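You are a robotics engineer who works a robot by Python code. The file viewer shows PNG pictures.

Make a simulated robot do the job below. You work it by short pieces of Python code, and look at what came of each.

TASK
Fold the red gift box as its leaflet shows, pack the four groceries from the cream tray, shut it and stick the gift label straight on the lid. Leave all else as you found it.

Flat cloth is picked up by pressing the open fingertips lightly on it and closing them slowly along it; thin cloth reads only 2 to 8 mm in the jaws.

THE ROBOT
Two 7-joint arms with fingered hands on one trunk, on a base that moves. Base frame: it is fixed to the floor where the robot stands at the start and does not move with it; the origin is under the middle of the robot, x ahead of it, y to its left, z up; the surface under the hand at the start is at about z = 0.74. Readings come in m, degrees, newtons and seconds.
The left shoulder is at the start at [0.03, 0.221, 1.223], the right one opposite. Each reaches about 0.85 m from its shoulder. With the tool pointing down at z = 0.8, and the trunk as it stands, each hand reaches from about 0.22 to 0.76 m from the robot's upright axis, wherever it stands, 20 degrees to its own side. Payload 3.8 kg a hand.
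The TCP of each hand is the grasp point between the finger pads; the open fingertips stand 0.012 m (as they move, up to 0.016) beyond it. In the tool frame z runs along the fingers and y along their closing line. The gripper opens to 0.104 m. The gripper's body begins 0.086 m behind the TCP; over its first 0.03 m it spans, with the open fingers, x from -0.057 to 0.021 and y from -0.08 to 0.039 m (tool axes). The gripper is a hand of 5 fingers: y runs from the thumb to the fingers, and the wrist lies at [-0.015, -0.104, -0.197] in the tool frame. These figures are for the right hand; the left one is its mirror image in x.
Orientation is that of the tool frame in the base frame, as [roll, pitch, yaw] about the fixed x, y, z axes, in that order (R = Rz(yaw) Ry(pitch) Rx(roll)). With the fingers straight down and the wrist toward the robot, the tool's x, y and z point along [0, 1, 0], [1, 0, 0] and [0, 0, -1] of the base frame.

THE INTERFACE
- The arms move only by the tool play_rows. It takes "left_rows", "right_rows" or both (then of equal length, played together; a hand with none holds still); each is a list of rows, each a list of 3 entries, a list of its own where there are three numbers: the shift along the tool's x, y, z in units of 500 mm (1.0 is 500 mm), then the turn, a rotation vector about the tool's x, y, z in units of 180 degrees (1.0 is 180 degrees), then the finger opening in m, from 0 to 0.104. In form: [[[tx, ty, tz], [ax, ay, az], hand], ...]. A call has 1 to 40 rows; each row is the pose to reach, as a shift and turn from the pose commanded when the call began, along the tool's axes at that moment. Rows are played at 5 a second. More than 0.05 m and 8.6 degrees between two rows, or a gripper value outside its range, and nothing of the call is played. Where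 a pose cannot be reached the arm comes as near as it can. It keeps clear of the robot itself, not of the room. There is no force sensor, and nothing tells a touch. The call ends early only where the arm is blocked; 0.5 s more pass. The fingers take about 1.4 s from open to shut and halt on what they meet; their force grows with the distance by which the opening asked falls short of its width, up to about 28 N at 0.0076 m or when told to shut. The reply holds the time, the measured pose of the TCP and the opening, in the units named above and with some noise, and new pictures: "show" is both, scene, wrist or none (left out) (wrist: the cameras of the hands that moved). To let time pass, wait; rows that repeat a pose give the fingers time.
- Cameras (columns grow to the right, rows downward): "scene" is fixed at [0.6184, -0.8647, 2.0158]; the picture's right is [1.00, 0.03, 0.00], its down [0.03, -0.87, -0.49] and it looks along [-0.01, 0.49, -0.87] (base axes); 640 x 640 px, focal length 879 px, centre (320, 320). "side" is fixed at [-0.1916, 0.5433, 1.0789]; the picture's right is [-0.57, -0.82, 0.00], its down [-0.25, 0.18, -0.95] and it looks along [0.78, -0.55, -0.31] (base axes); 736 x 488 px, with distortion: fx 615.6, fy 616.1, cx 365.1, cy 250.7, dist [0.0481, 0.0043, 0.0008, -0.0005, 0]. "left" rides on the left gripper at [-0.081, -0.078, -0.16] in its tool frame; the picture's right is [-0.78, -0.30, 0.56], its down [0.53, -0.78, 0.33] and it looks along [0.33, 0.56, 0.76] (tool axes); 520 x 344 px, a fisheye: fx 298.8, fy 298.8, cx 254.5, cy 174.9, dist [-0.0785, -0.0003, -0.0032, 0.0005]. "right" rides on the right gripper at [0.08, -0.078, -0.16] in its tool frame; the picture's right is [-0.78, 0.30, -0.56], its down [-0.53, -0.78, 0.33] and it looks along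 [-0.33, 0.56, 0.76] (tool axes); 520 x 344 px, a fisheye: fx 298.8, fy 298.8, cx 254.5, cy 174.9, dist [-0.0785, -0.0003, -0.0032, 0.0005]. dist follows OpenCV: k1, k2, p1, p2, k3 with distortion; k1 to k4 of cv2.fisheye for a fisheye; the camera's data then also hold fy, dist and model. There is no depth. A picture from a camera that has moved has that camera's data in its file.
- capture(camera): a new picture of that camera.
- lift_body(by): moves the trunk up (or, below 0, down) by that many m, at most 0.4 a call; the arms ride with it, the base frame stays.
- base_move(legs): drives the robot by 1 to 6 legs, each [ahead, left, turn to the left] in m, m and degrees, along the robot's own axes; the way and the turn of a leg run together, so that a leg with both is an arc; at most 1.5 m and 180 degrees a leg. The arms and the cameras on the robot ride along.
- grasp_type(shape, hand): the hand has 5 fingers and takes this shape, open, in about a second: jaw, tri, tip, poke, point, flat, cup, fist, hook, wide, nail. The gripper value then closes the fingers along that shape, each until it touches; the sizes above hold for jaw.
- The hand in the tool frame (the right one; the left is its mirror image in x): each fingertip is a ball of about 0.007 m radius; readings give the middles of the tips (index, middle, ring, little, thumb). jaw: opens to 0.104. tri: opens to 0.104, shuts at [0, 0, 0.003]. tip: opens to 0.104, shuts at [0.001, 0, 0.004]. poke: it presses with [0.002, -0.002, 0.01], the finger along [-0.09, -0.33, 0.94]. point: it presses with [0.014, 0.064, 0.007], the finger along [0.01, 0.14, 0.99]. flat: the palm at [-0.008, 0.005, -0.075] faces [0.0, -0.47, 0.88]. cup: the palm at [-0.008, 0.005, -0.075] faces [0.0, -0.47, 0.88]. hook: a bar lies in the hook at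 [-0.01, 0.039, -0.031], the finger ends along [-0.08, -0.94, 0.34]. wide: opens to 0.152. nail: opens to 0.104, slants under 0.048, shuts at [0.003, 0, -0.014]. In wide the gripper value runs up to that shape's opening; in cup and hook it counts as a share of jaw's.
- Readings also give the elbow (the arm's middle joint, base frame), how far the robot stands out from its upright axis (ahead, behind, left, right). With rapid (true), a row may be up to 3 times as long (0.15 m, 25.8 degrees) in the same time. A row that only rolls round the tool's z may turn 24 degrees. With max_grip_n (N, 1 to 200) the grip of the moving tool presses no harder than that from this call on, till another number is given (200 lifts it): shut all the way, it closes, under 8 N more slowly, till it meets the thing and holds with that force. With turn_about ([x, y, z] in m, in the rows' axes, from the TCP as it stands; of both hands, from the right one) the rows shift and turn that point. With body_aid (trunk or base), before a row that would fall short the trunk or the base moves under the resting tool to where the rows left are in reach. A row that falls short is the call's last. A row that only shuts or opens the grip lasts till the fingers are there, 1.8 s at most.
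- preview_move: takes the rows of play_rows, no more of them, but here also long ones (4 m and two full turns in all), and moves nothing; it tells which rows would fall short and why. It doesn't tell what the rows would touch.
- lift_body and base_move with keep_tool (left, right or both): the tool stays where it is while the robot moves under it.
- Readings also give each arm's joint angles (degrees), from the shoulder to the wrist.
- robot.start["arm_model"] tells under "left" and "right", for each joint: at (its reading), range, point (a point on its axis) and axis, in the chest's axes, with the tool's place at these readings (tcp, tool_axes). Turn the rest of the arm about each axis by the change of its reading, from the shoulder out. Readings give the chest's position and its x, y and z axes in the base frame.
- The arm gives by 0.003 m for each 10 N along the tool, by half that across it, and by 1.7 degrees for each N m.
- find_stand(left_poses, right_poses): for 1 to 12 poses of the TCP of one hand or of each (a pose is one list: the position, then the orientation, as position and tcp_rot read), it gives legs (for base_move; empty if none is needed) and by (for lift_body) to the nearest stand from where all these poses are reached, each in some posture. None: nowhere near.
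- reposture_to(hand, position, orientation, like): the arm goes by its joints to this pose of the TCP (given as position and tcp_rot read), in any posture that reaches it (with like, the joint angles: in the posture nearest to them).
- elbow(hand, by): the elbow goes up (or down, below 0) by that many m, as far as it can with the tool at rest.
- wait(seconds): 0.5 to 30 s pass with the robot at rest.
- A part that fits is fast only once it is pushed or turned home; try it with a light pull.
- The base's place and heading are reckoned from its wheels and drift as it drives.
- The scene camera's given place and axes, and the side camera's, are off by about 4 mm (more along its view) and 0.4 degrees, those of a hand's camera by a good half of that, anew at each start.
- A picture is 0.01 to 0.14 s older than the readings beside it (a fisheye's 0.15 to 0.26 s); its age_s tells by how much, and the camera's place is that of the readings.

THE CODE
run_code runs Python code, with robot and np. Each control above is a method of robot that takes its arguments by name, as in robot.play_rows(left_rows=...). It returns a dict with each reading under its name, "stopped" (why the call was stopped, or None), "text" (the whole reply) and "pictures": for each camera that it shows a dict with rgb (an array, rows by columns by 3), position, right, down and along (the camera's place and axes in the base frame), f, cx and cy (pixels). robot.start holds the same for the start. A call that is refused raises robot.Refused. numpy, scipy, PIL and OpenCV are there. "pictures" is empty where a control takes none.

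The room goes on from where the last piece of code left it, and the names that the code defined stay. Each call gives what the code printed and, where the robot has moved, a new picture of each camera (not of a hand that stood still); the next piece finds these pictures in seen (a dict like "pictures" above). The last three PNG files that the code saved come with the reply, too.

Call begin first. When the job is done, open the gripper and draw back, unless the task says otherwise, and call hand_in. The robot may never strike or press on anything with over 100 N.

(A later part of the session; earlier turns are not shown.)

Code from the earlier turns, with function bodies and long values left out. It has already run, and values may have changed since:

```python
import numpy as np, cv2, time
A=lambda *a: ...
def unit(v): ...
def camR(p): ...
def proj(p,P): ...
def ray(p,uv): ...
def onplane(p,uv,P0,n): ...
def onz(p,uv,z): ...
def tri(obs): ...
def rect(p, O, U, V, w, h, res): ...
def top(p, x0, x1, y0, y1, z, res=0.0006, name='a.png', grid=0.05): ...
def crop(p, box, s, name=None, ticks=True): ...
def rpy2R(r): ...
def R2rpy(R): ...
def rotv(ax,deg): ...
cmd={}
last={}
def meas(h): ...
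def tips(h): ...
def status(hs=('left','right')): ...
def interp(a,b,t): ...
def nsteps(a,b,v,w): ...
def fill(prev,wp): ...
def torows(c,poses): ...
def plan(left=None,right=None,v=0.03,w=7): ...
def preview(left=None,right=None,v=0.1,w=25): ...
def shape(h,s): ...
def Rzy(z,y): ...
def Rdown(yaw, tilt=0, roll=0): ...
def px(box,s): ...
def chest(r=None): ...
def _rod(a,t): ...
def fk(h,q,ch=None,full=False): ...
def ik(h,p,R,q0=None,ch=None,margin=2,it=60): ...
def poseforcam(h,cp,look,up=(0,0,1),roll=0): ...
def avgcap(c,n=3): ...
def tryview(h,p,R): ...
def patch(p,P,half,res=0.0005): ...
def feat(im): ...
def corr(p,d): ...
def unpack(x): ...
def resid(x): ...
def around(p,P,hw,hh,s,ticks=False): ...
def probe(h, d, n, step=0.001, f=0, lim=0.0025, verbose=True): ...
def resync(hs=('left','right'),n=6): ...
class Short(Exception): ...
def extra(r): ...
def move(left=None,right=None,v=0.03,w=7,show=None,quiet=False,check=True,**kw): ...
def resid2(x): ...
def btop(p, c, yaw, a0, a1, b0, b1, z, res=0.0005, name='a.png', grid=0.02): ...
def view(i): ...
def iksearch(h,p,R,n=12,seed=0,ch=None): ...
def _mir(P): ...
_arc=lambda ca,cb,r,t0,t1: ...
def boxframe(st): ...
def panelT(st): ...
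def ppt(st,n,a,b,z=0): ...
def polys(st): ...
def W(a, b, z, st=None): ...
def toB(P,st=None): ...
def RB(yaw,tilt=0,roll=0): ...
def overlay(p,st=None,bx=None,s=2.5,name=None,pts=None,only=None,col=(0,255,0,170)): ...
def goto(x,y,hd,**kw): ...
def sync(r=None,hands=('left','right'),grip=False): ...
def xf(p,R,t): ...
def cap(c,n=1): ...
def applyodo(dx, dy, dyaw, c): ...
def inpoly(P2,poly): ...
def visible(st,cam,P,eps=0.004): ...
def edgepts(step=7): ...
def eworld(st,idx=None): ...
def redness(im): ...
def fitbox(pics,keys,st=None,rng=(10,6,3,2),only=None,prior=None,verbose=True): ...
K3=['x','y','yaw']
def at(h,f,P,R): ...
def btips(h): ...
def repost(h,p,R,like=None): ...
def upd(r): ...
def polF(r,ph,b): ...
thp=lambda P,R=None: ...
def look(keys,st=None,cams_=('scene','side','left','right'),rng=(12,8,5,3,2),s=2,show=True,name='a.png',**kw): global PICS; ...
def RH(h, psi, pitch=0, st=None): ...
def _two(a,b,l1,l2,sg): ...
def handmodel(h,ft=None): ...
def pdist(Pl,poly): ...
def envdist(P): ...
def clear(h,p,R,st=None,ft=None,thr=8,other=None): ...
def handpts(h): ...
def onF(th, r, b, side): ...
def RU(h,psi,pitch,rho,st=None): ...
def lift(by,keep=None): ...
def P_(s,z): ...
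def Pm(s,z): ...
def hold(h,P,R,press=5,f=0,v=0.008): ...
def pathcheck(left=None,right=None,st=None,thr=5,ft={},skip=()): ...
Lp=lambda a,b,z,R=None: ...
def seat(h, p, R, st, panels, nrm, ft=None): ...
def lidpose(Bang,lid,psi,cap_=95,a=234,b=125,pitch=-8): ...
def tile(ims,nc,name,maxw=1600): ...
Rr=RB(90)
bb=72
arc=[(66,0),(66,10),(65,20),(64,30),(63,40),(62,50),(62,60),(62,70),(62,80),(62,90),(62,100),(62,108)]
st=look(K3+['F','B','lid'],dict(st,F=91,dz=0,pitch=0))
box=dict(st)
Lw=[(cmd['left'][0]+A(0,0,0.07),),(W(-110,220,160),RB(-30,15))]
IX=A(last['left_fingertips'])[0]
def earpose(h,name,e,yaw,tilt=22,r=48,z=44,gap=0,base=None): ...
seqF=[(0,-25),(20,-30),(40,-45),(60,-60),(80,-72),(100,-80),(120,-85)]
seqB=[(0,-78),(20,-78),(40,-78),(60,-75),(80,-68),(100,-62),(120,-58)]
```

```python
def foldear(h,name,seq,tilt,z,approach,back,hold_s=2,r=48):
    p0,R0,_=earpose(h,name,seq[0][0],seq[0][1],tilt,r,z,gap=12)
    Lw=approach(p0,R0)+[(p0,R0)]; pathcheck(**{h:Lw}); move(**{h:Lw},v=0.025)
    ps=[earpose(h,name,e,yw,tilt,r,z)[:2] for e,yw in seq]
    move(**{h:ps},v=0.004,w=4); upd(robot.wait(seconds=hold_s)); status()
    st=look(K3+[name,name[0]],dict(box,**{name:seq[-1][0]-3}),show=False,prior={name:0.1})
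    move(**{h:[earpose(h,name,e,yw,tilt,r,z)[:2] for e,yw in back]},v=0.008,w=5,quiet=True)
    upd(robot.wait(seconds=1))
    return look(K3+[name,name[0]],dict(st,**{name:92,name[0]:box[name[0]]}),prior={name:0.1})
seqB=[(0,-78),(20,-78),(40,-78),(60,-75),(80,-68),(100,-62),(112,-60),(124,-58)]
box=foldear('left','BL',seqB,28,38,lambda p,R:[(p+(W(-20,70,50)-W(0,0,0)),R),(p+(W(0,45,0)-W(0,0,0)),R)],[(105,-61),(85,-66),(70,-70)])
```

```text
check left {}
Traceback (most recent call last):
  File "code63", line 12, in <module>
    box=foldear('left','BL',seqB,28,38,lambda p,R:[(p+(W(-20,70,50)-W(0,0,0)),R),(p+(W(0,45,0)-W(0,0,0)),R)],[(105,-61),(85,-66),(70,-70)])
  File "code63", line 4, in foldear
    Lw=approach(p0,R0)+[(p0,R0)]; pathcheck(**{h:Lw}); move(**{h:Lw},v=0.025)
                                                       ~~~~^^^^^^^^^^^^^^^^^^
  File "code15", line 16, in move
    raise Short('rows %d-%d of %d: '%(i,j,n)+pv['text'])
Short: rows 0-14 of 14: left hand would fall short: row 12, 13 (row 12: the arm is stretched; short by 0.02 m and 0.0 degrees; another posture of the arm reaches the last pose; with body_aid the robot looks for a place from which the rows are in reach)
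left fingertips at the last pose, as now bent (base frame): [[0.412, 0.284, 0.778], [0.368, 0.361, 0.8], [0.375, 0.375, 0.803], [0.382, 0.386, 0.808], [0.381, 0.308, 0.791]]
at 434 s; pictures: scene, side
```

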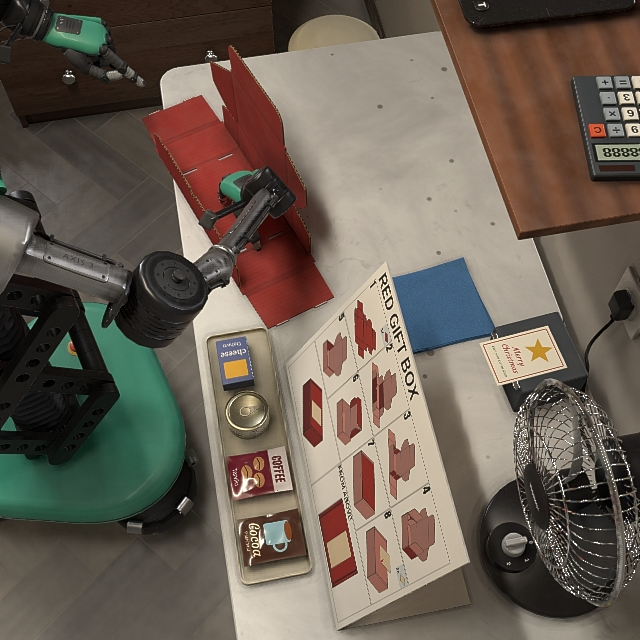

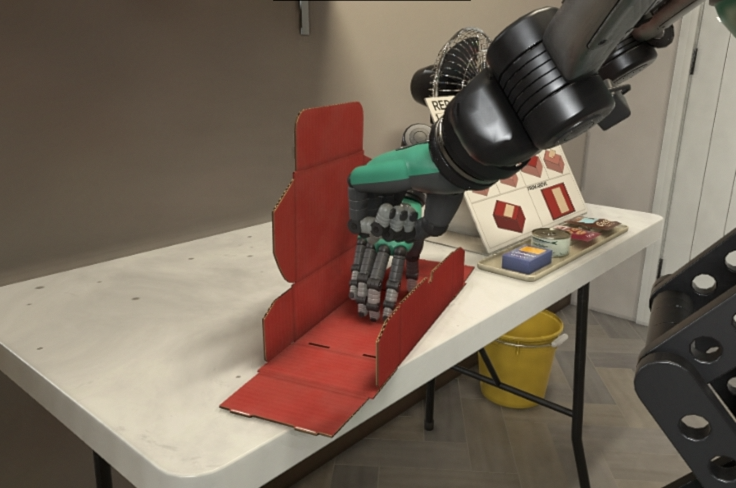

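```python
move(left=[(W(-10,290,140),RB(-65,22))])
lift(-0.08,'both')
box=look(K3,box,show=False)
box=foldear('left','BL',seqB,28,38,lambda p,R:[(p+(W(-20,50,40)-W(0,0,0)),R),(p+(W(0,32,0)-W(0,0,0)),R)],[(105,-61),(85,-66),(70,-70)])
```

```text
L p [0.2622 0.341  0.88  ] rpy [158.1  -0.1  56. ] g 0.0 err mm [-0.5  1.5 -0.5] deg [ 0.1  0.  -0.1] J [12, 76, -36, 96, -38, 42, 88]
None [] [-0.239, 0.218]
L p [0.2627 0.341  0.8802] rpy [158.1  -0.1  56. ] g 0.0 err mm [ 0.   1.5 -0.3] deg [ 0.1  0.  -0.1] J [10, 96, -30, 110, -19, 38, 83]
R p [0.442  0.0475 0.7531] rpy [ 179.     0.5 -147.9] g 0.096 err mm [0.3 2.  5.7] deg [1.1 0.1 0.1] J [64, 41, -83, 92, 96, -51, -56]
fit {'x': 0.4208, 'y': 0.0965, 'yaw': 31.1} n [492, 359, 379, 243] med 0.35
check left {}
L p [0.3938 0.3239 0.7533] rpy [152.2   0.1  43. ] g 0.0 err mm [ 0.6 -0.3  0.1] deg [ 0.1  0.2 -0.1] J [38, 43, -40, 63, -57, 65, 85]
L p [0.3547 0.2212 0.7519] rpy [151.8   0.1  63.7] g 0.0 err mm [ 0.   3.  -0.8] deg [-0.2 -0.1  0.6] J [15, 59, -42, 105, -63, 18, 106]
L p [0.3555 0.221  0.7553] rpy [151.8   0.2  63.6] g 0.0 err mm [0.8 2.8 2.6] deg [-0.3 -0.1  0.5] J [16, 60, -42, 105, -63, 18, 107]
R p [0.4406 0.0489 0.7533] rpy [ 179.     0.5 -148. ] g 0.0963 err mm [-1.   3.3  5.9] deg [ 1.1  0.1 -0. ] J [64, 41, -82, 92, 96, -51, -56]
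fit {'x': 0.4217, 'y': 0.0916, 'yaw': 34.6, 'BL': 130.2, 'B': 88.4} n [189, 89, 55, 56] med 0.49
fit {'x': 0.4231, 'y': 0.0846, 'yaw': 36.1, 'BL': 88.4, 'B': 84.7} n [189, 109, 74, 52] med 0.42
at 459 s; pictures: scene, left, side, a.png
```

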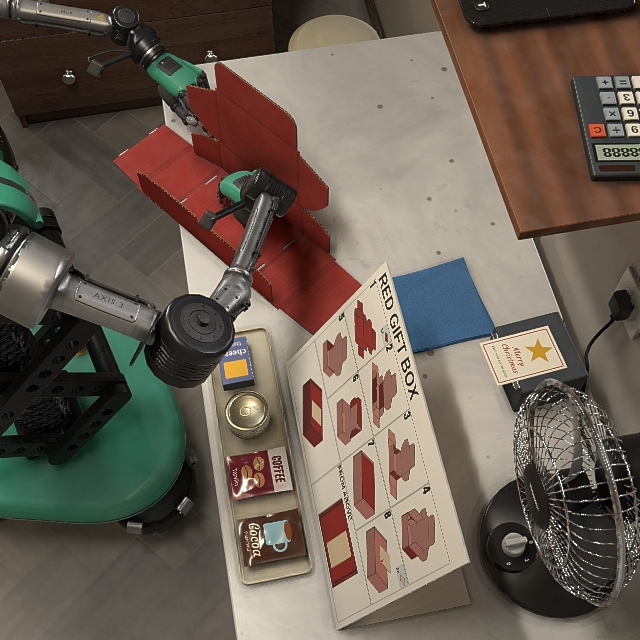

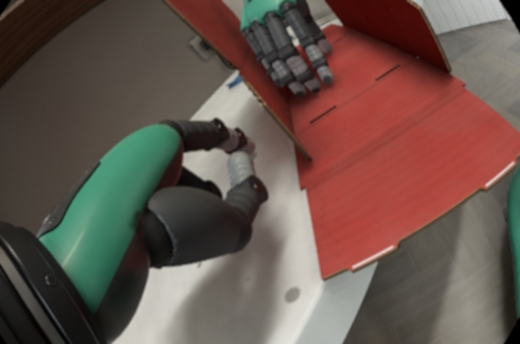

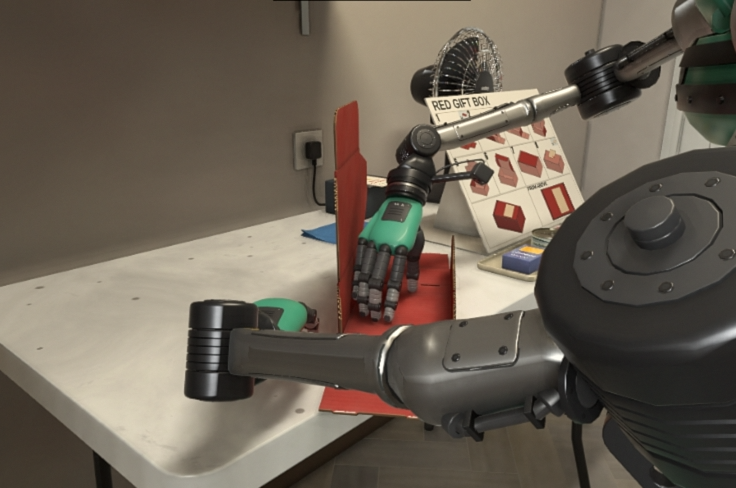

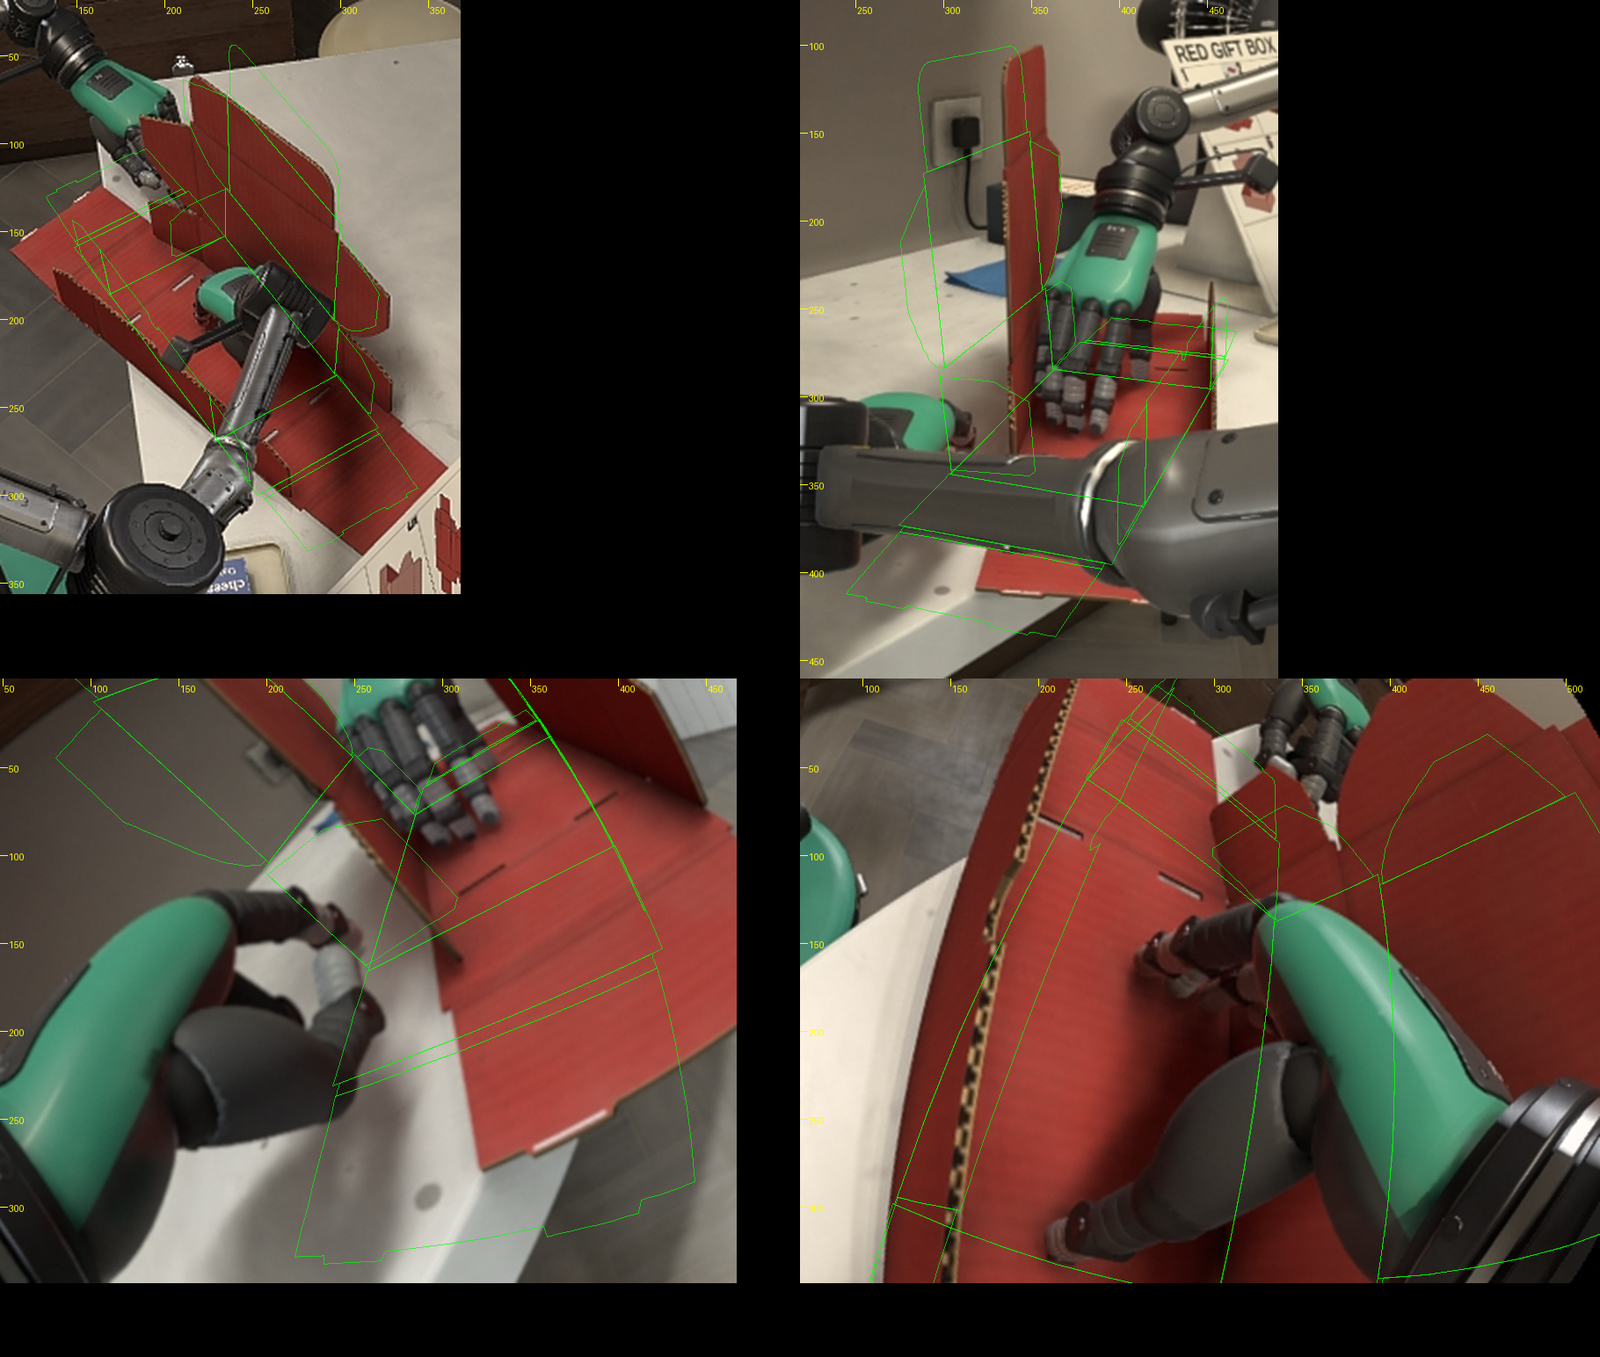

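```python
move(left=[(cmd['left'][0]+A(-0.03,0.09,0.05),),(cmd['left'][0]+A(-0.06,0.12,0.14),RB(-55,15))],v=0.02)
g=dict(box,x=0.426,y=0.083,yaw=50,BL=8,B=90,F=90)
box=look(K3,g,rng=(24,16,10,6,3),show=False)
box=look(K3+['BL','B','F','lid','WL','FL','BR','FR'],box,prior={k:0.15 for k in('BL','WL','FL','BR','FR')})
print(btips('right'),last['right_fingertips'])
```

```text
L p [0.2824 0.3894 0.8883] rpy [164.9  -0.3  71. ] g 0.0 err mm [ 1.3 -0.3  0.2] deg [ 0.3 -0.2 -0.1] J [8, 97, -23, 109, -38, 28, 111]
fit {'x': 0.431, 'y': 0.0517, 'yaw': 47.9} n [481, 480, 326, 214] med 0.70
fit {'x': 0.4296, 'y': 0.0517, 'yaw': 47.8, 'BL': 13.6, 'B': 90.0, 'F': 90.9, 'lid': -1.0, 'WL': 10.4, 'FL': 1.3, 'BR': 1.5, 'FR': 0.8} n [481, 448, 287, 210] med 0.46
[[ 13.1  46.7  10. ]
 [ 30.5  43.2   8.4]
 [ 46.5  39.9  12.7]
 [ 58.8  31.4  31.2]
 [-12.2 -67.9   8.7]] [[0.0064, 0.058, 0.0026], [-0.0113, 0.0592, 0.0043], [-0.0276, 0.0604, 0.0002], [-0.0419, 0.0559, -0.0183], [0.0, -0.0592, 0.0017]]
at 464 s; pictures: scene, right, left, side, a.png
```

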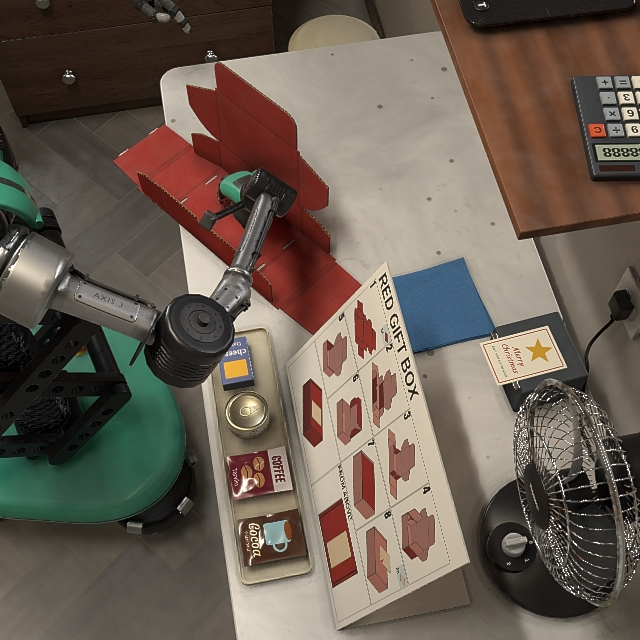

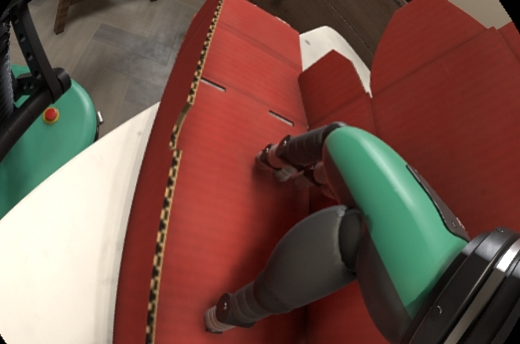

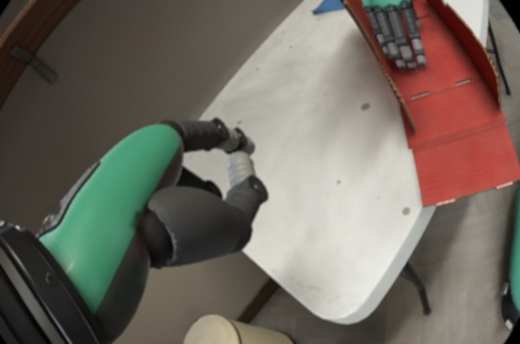

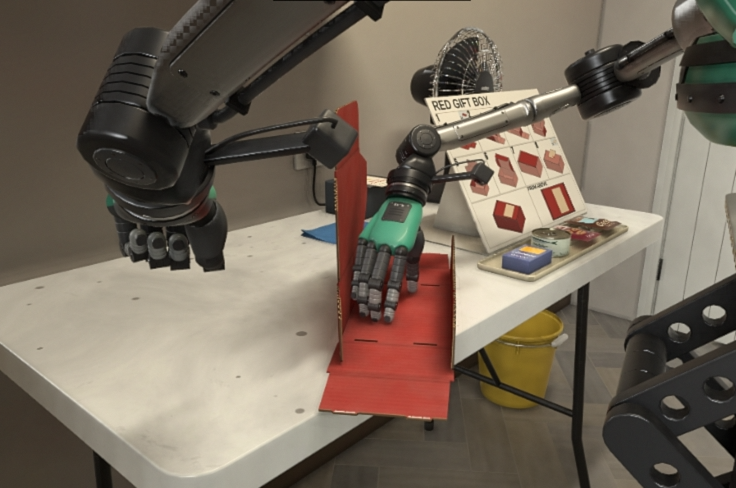

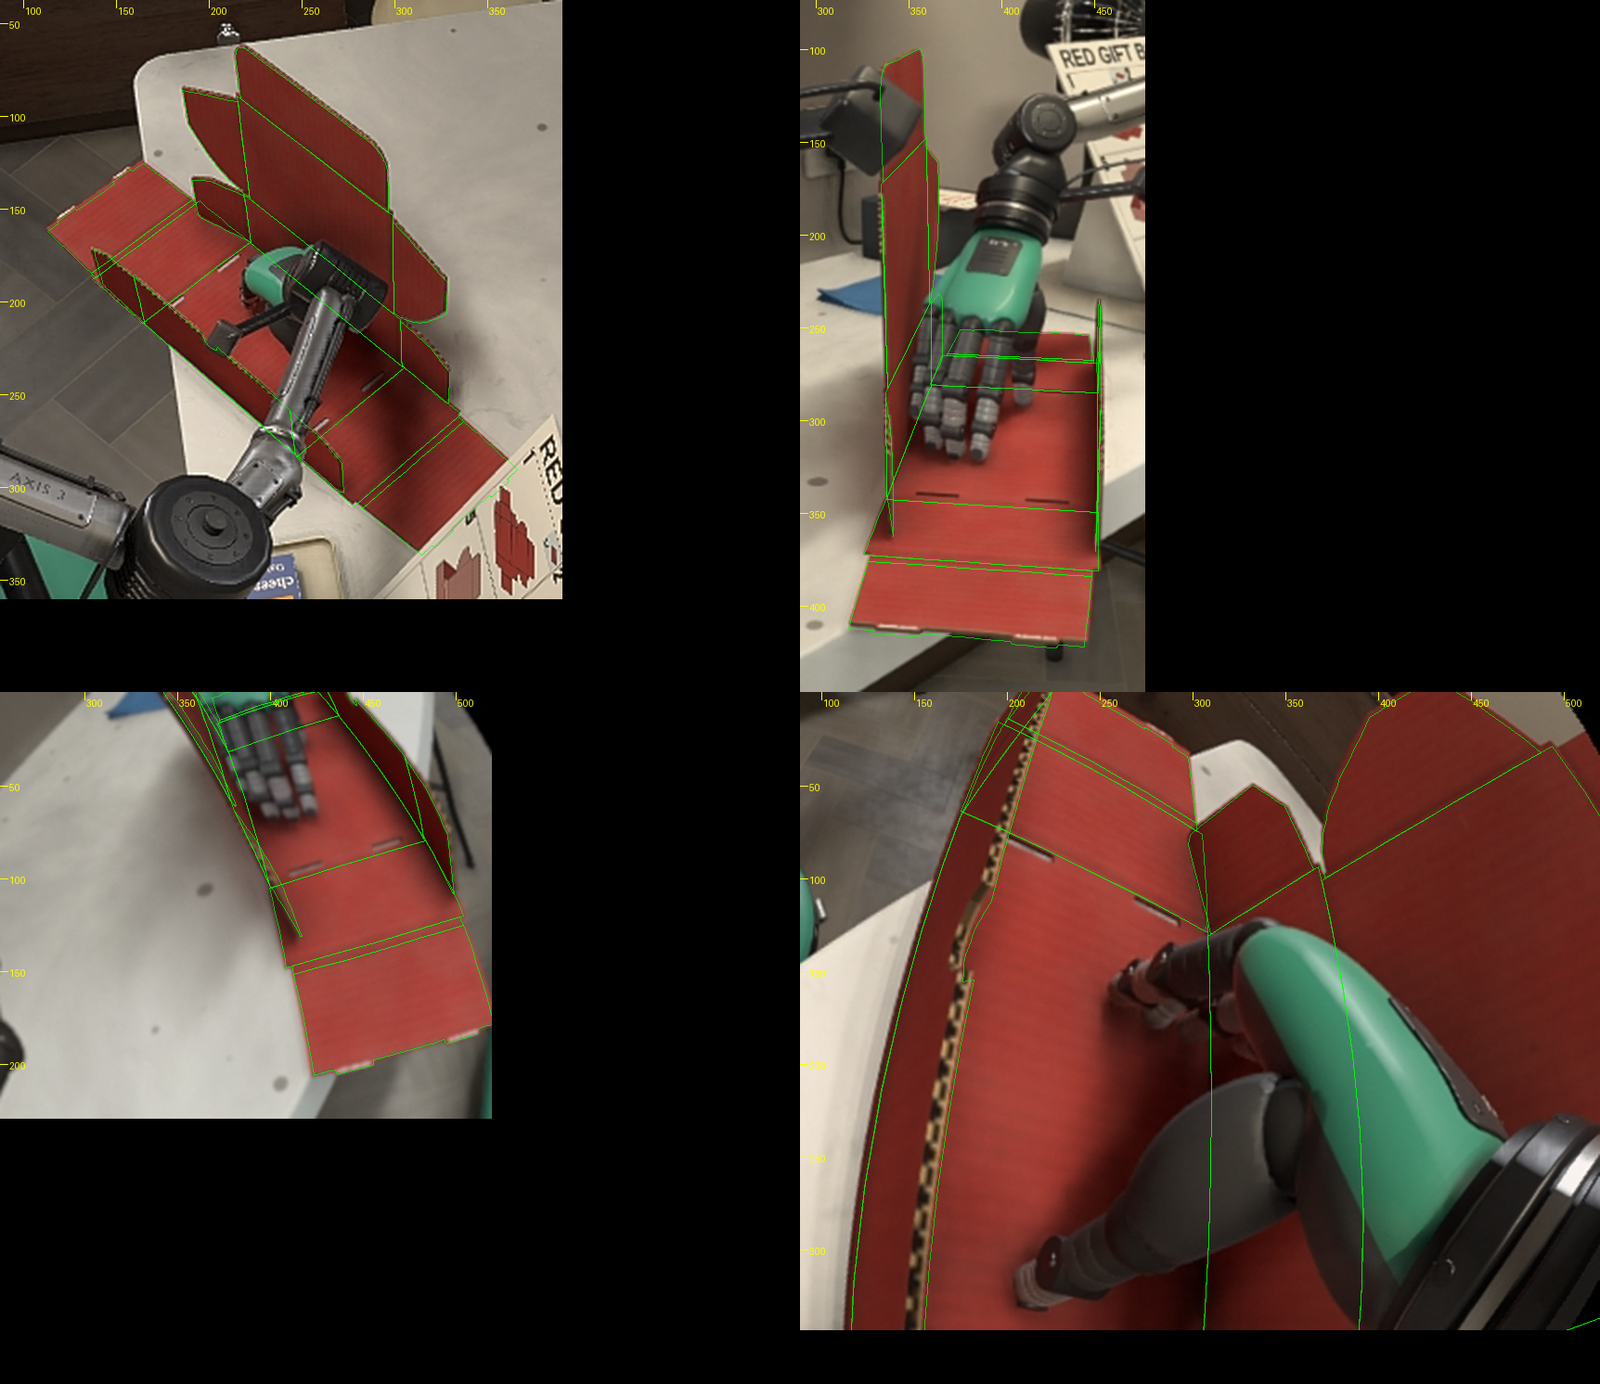

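```python
Rw=[(cmd['right'][0]+W(-12,0,30)-W(0,0,0),),(cmd['right'][0]+W(-25,0,110)-W(0,0,0),),(W(-69.5,10,125),RB(0),0.045)]
pathcheck(right=Rw,skip=('base','table')); move(right=Rw,v=0.02)
box=look(K3,box,show=False)
tgt=dict(box,x=0.443,y=0.235,yaw=13)
Rw=[(W(-69.5,10,48),RB(0))]; pathcheck(right=Rw)
print(preview(right=Rw+[(W(-69.5,10,51,tgt),Rdown(13))])['text'])
print(clear('left',*meas('left'),tgt,thr=40))
```

```text
check right {'B': (2, 'little1+2,little2+2,littletip+3', '1/35'), 'lid': (4, 'little1+4', '1/35')}
R p [0.3752 0.0083 0.8683] rpy [180.   -0.2 137.6] g 0.0407 err mm [-0.3  1.4  2.8] deg [ 0.1  0.1 -0.2] J [64, 51, -80, 140, 30, -79, 68]
fit {'x': 0.4302, 'y': 0.0516, 'yaw': 47.6} n [471, 487, 322, 226] med 0.45
check right {}
every row is in reach
right fingertips at the last pose, as now bent (base frame): [[0.388, 0.248, 0.789], [0.397, 0.233, 0.79], [0.401, 0.218, 0.792], [0.407, 0.203, 0.805], [0.344, 0.232, 0.791]]
at 468 s; pictures: scene, right, side
```

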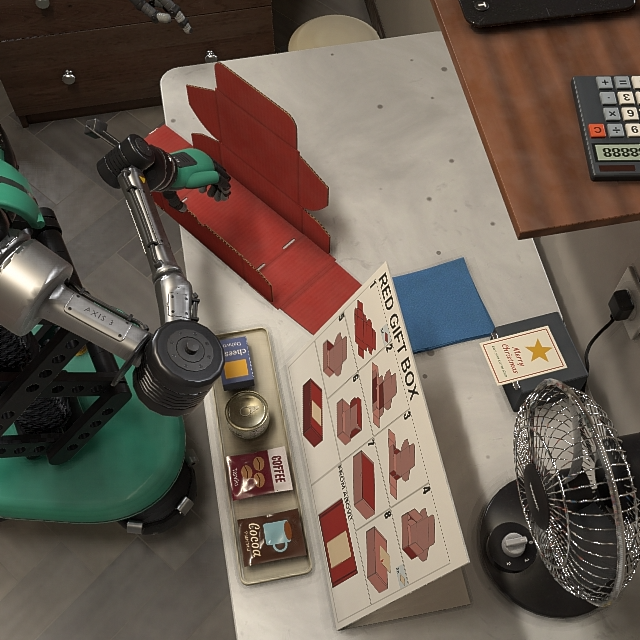

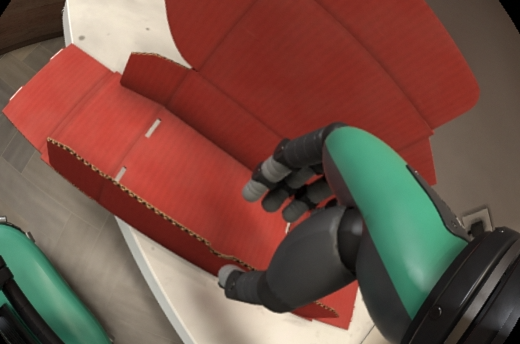

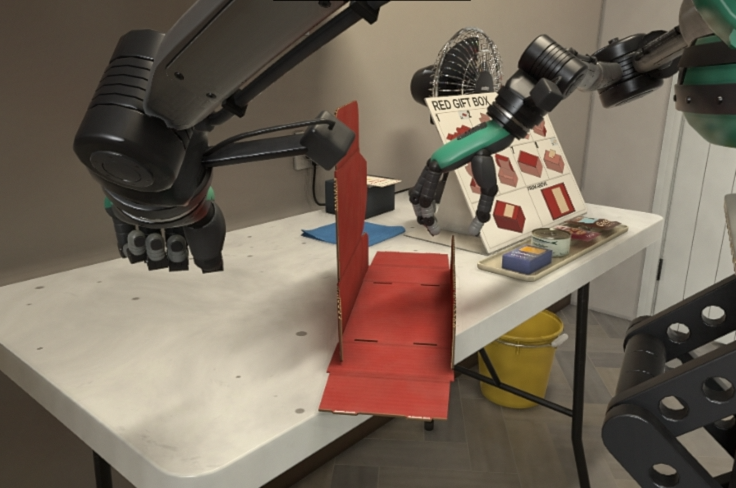

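```python
move(right=[(W(-69.5,10,48),RB(0))],v=0.012,quiet=True)
move(right=[(None,None,0.0)],max_grip_n=15); print(btips('right'))
mid=dict(box,x=box['x']+0.012,y=box['y']+0.06,yaw=41)
move(right=[(W(-69.5,10,50),),(W(-69.5,10,50,mid),Rdown(41)),(W(-69.5,10,50,tgt),Rdown(13)),(W(-69.5,10,48,tgt),)],v=0.01,w=3)
move(right=[(None,None,0.045)],quiet=True)
box=look(K3+['F','B','lid'],tgt,rng=(20,12,8,5,3,2))
```

```text
R p [0.3772 0.0078 0.7895] rpy [179.9   0.  137.9] g 0.0 err mm [1.2 0.8 1. ] deg [ 0.1 -0.1  0.3] J [57, 50, -87, 132, 17, -71, 70]
[[-62.3  15.8  44.9]
 [-61.3  -0.8  45. ]
 [-63.6 -17.8  48.3]
 [-63.9 -33.3  60.3]
 [-75.6   9.6  46.6]]
R p [0.3717 0.2297 0.7902] rpy [179.9   0.3 102.9] g 0.0 err mm [-1.3  0.6  1.7] deg [-0.3 -0.2 -0.1] J [64, -5, -85, 77, 19, -94, 95]
fit {'x': 0.4448, 'y': 0.2249, 'yaw': 2.8, 'F': 88.3, 'B': 91.8, 'lid': -3.3} n [534, 286, 256, 213] med 0.39
at 479 s; pictures: scene, right, side, a.png
```

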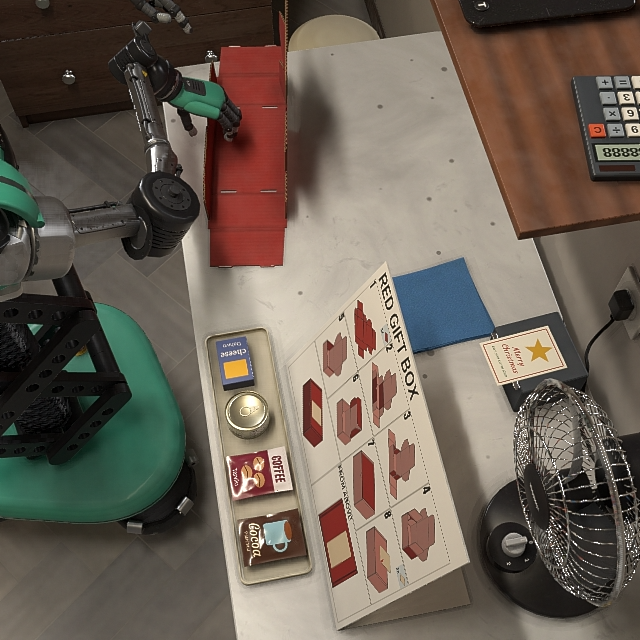

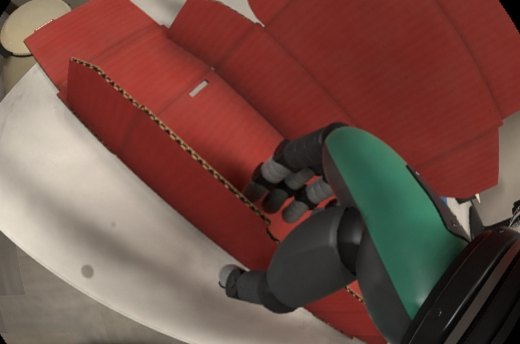

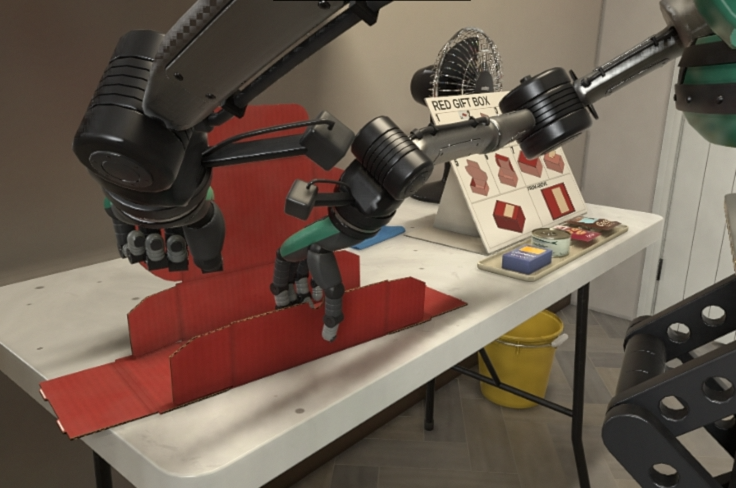

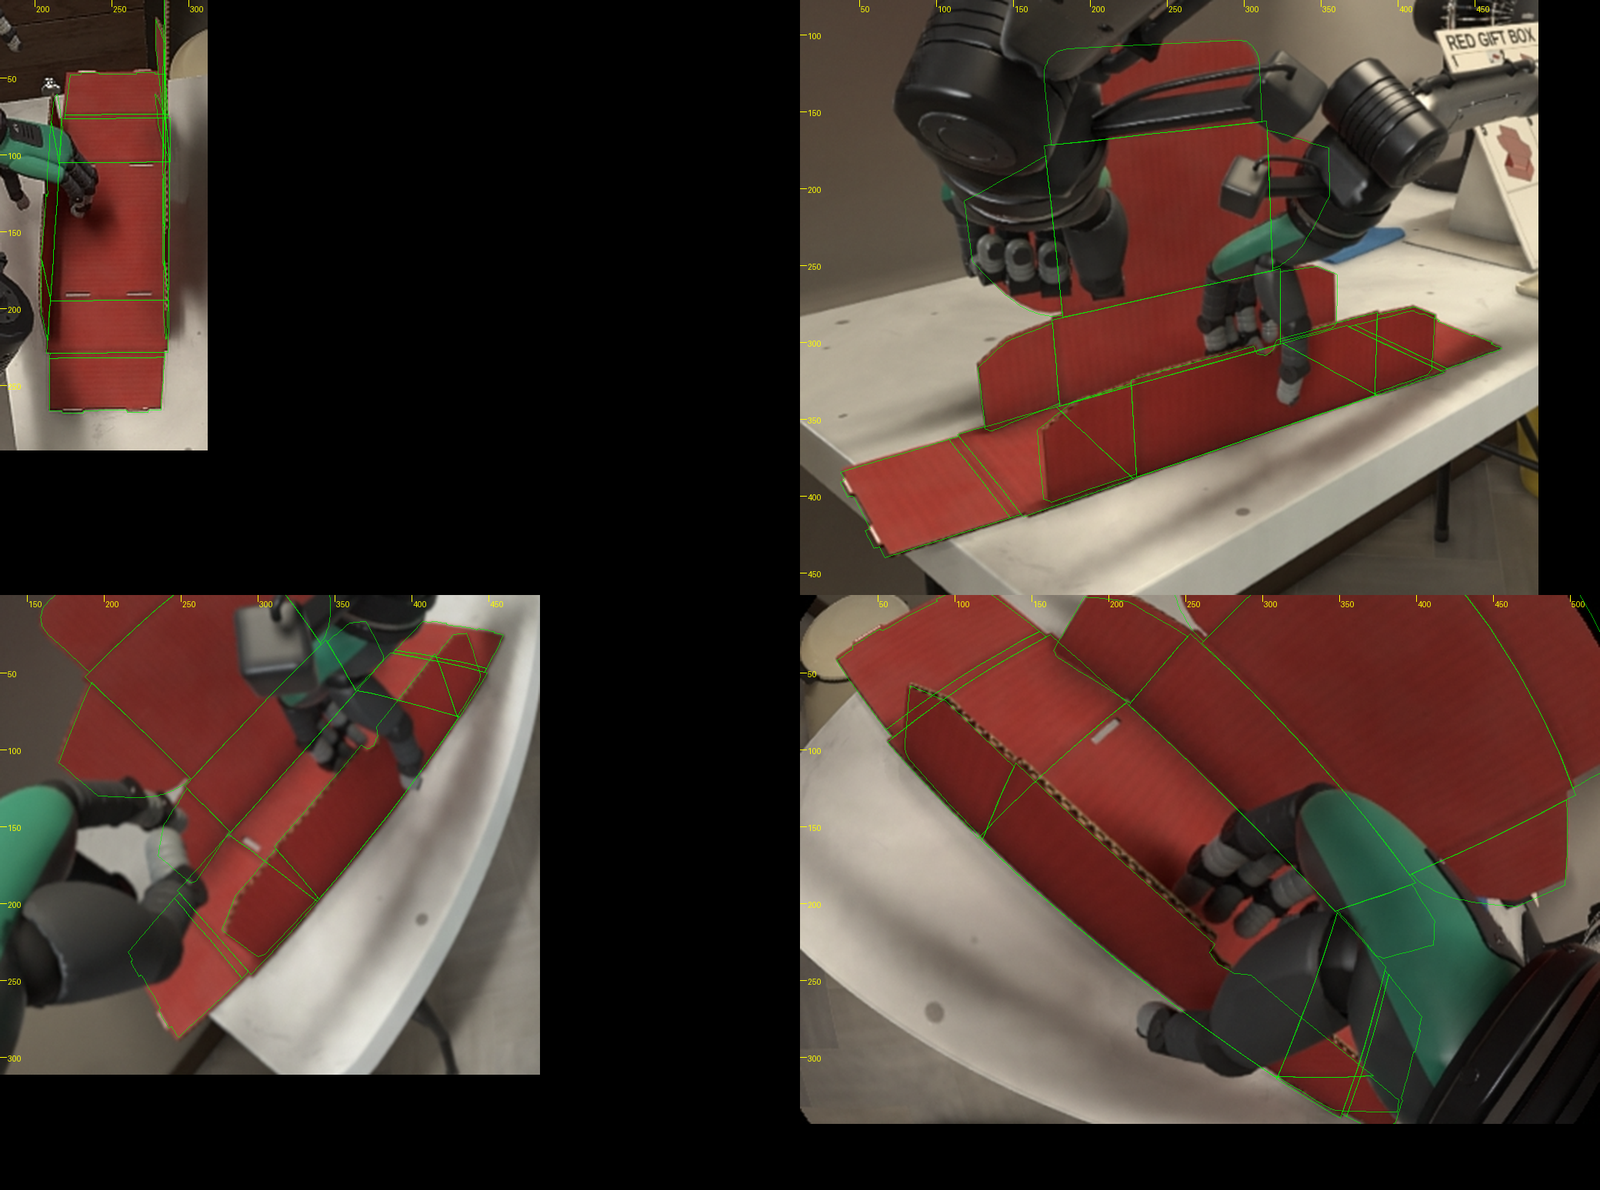

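```python
def RP(ahead,left,z):
    X,Y,H=last['robot x, y, heading']; return A(X,Y,z)+rotv([0,0,1],H)@A(ahead,left,0)
def RR(yaw,tilt=0,roll=0): return Rdown(last['robot x, y, heading'][2]+yaw,tilt,roll)
move(right=[(cmd['right'][0]+A(-0.004,0,0.07),)],v=0.015,quiet=True)
lift(0.06)
Lw=[(RP(0.34,0.30,0.95),RR(-35,10))]; Rw=[(RP(0.36,0.0,0.95),RR(10,5)),(RP(0.34,-0.28,0.95),RR(35,10),0.104)]
pathcheck(Lw,Rw); move(Lw,Rw)
boxref=look(K3+['F','B','lid','BL','WL'],box,prior={'BL':.15,'WL':.15},show=False); box=dict(boxref)
goto(-0.01,0.203,3)
def register(ref,rng=(24,16,10,6,3,2),cams_=('left','right')):
    pics=[cap(c,2) for c in cams_]; s=fitbox(pics,K3,ref,rng=rng)
    for p in pics: fitbox([p],K3,s,rng=(6,3,2))
    tile([overlay(p,s,s=2) for p in pics],2,'b.png'); return s
sreg=register(boxref); print(last['robot x, y, heading'])
```

```text
None [] [-0.299, 0.158]
L p [0.2813 0.3914 0.9475] rpy [164.8  -0.1  71. ] g 0.0 err mm [0. 0. 0.] deg [0. 0. 0.] J [2, 87, -15, 106, -54, 35, 122]
R p [0.3693 0.2305 0.9181] rpy [179.9   0.  103.1] g 0.0436 err mm [0. 0. 0.] deg [0. 0. 0.] J [49, -11, -64, 80, 0, -102, 76]
check left {}
check right {}
Traceback (most recent call last):
  File "code68", line 8, in <module>
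    pathcheck(Lw,Rw); move(Lw,Rw)
                      ~~~~^^^^^^^
  File "code15", line 16, in move
    raise Short('rows %d-%d of %d: '%(i,j,n)+pv['text'])
Short: rows 0-16 of 16: right hand would fall short: row 9, 10, 11, 12, 13, 14, 15, 16 (row 9: joint 4 at its end (1 is at the shoulder); short by 0.015 m and 1.0 degrees; another posture of the arm reaches the last pose; with body_aid the robot looks for a place from which the rows are in reach)
left fingertips at the last pose, as now bent (base frame): [[0.236, 0.292, 0.962], [0.16, 0.323, 1.006], [0.157, 0.338, 1.01], [0.158, 0.35, 1.015], [0.2, 0.292, 0.982]]
right fingertips at the last pose, as now bent (base frame): [[0.468, -0.163, 0.953], [0.484, -0.17, 0.953], [0.498, -0.177, 0.957], [0.511, -0.184, 0.969], [0.448, -0.219, 0.943]]
at 482 s; pictures: scene, right, left, side
```

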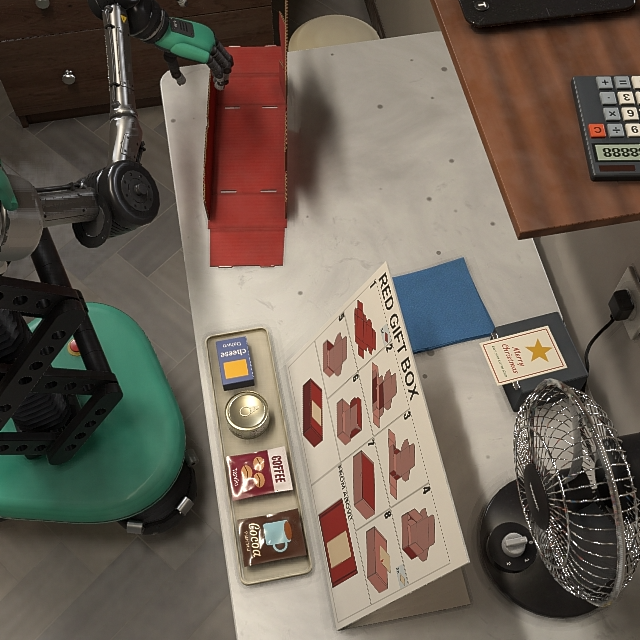

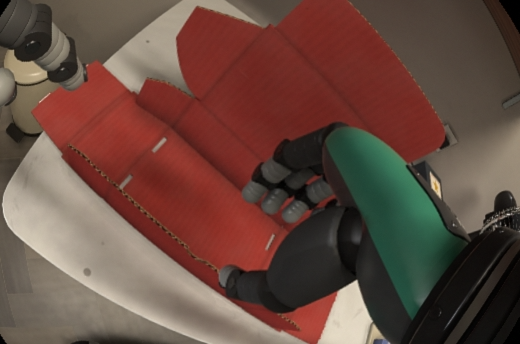

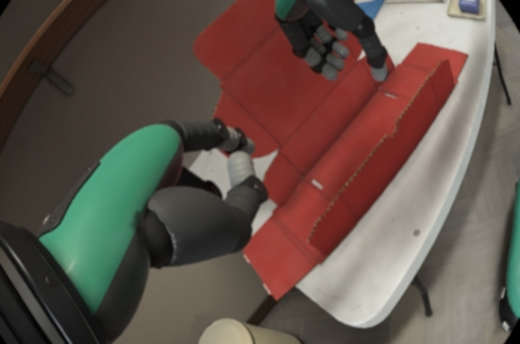

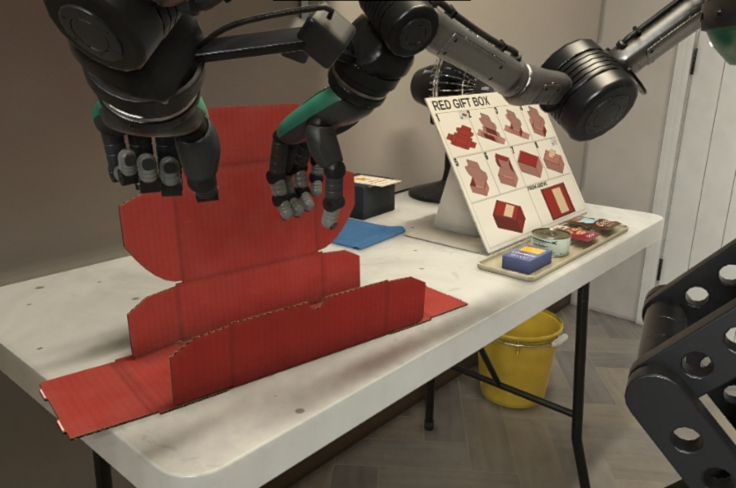

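```python
def goto(x,y,hd,turnfirst=False,check=True,**kw):
    X,Y,H=last['robot x, y, heading']; Hd=hd if turnfirst else H; d=rotv([0,0,1],-Hd-1e-9)@A(x-X,y-Y,0)
    tl=[[0.,0.,float(hd-H)]] if abs(hd-H)>0.5 else []; ml=[[float(d[0]),float(d[1]),0.]] if np.hypot(d[0],d[1])>0.003 else []
    legs=tl+ml if turnfirst else ml+tl
    if check:
        way=[(X,Y,H+(hd-H)*t) for t in np.linspace(0,1,8)]+[(X+(x-X)*t,Y+(y-Y)*t,hd) for t in np.linspace(0,1,12)] if turnfirst else [(X+(x-X)*t,Y+(y-Y)*t,H) for t in np.linspace(0,1,12)]+[(x,y,H+(hd-H)*t) for t in np.linspace(0,1,8)]
        bad=[]
        for h in cmd:
            if kw.get('keep_tool') in (h,'both'): continue
            p,R=meas(h)
            for a,b,c in way:
                Rz=rotv([0,0,1],c-H+1e-9); s=clear(h,Rz@(p-A(X,Y,0))+A(a,b,0),Rz@R,box,thr=18)
                if s: bad.append((h,round(a,2),round(b,2),round(c),s))
        if bad: raise Short('base sweep: %s'%bad[:4])
    r=upd(robot.base_move(legs=legs,**kw)); print(r['stopped'],extra(r),np.round(last['robot x, y, heading'],4))
    for h in cmd:
        if kw.get('keep_tool') not in (h,'both'): sync(hands=[h])
    return r
Lw=[(RP(0.37,0.32,0.92),RR(-40,10))]; Rw=[(RP(0.40,0.0,0.91),RR(15,0)),(RP(0.38,-0.30,0.90),RR(45,0),0.104)]
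pathcheck(Lw,Rw); move(Lw,Rw)
boxref=look(K3+['F','B','lid','BL','WL'],box,prior={'BL':.15,'WL':.15},show=False); box=dict(boxref)
goto(-0.01,0.203,3,turnfirst=True)
def register(ref,rng=(24,16,10,6,3,2),cams_=('left','right')):
    pics=[cap(c,2) for c in cams_]; s=fitbox(pics,K3,ref,rng=rng)
    for p in pics: fitbox([p],K3,s,rng=(6,3,2))
    tile([overlay(p,s,s=2) for p in pics],2,'b.png'); return s
sreg=register(boxref)
```

```text
check left {}
check right {}
L p [0.2019 0.341  0.9199] rpy [170.2   0.2  78.3] g 0.0 err mm [-0.1 -1.9 -0.1] deg [-0.2  0.2  0.1] J [14, 110, -47, 125, -25, 11, 103]
R p [ 0.503  -0.1987  0.9014] rpy [179.6  -0.1 162.9] g 0.0961 err mm [-0.8  0.1  1.4] deg [ 0.4 -0.  -0.3] J [33, 94, -54, 122, 95, -32, -24]
fit {'x': 0.4429, 'y': 0.2257, 'yaw': 2.9, 'F': 89.5, 'B': 90.4, 'lid': -1.9, 'BL': 14.1, 'WL': 8.7} n [601, 324, 350, 221] med 0.39
None [] [-0.0042  0.2063  1.5   ]
fit {'x': 0.4487, 'y': 0.2176, 'yaw': 2.0} n [325, 289] med 0.37
fit {'x': 0.4483, 'y': 0.2167, 'yaw': 1.8} n [323] med 0.26
fit {'x': 0.449, 'y': 0.2183, 'yaw': 1.9} n [286] med 0.33
at 493 s; pictures: scene, right, left, side, b.png
```

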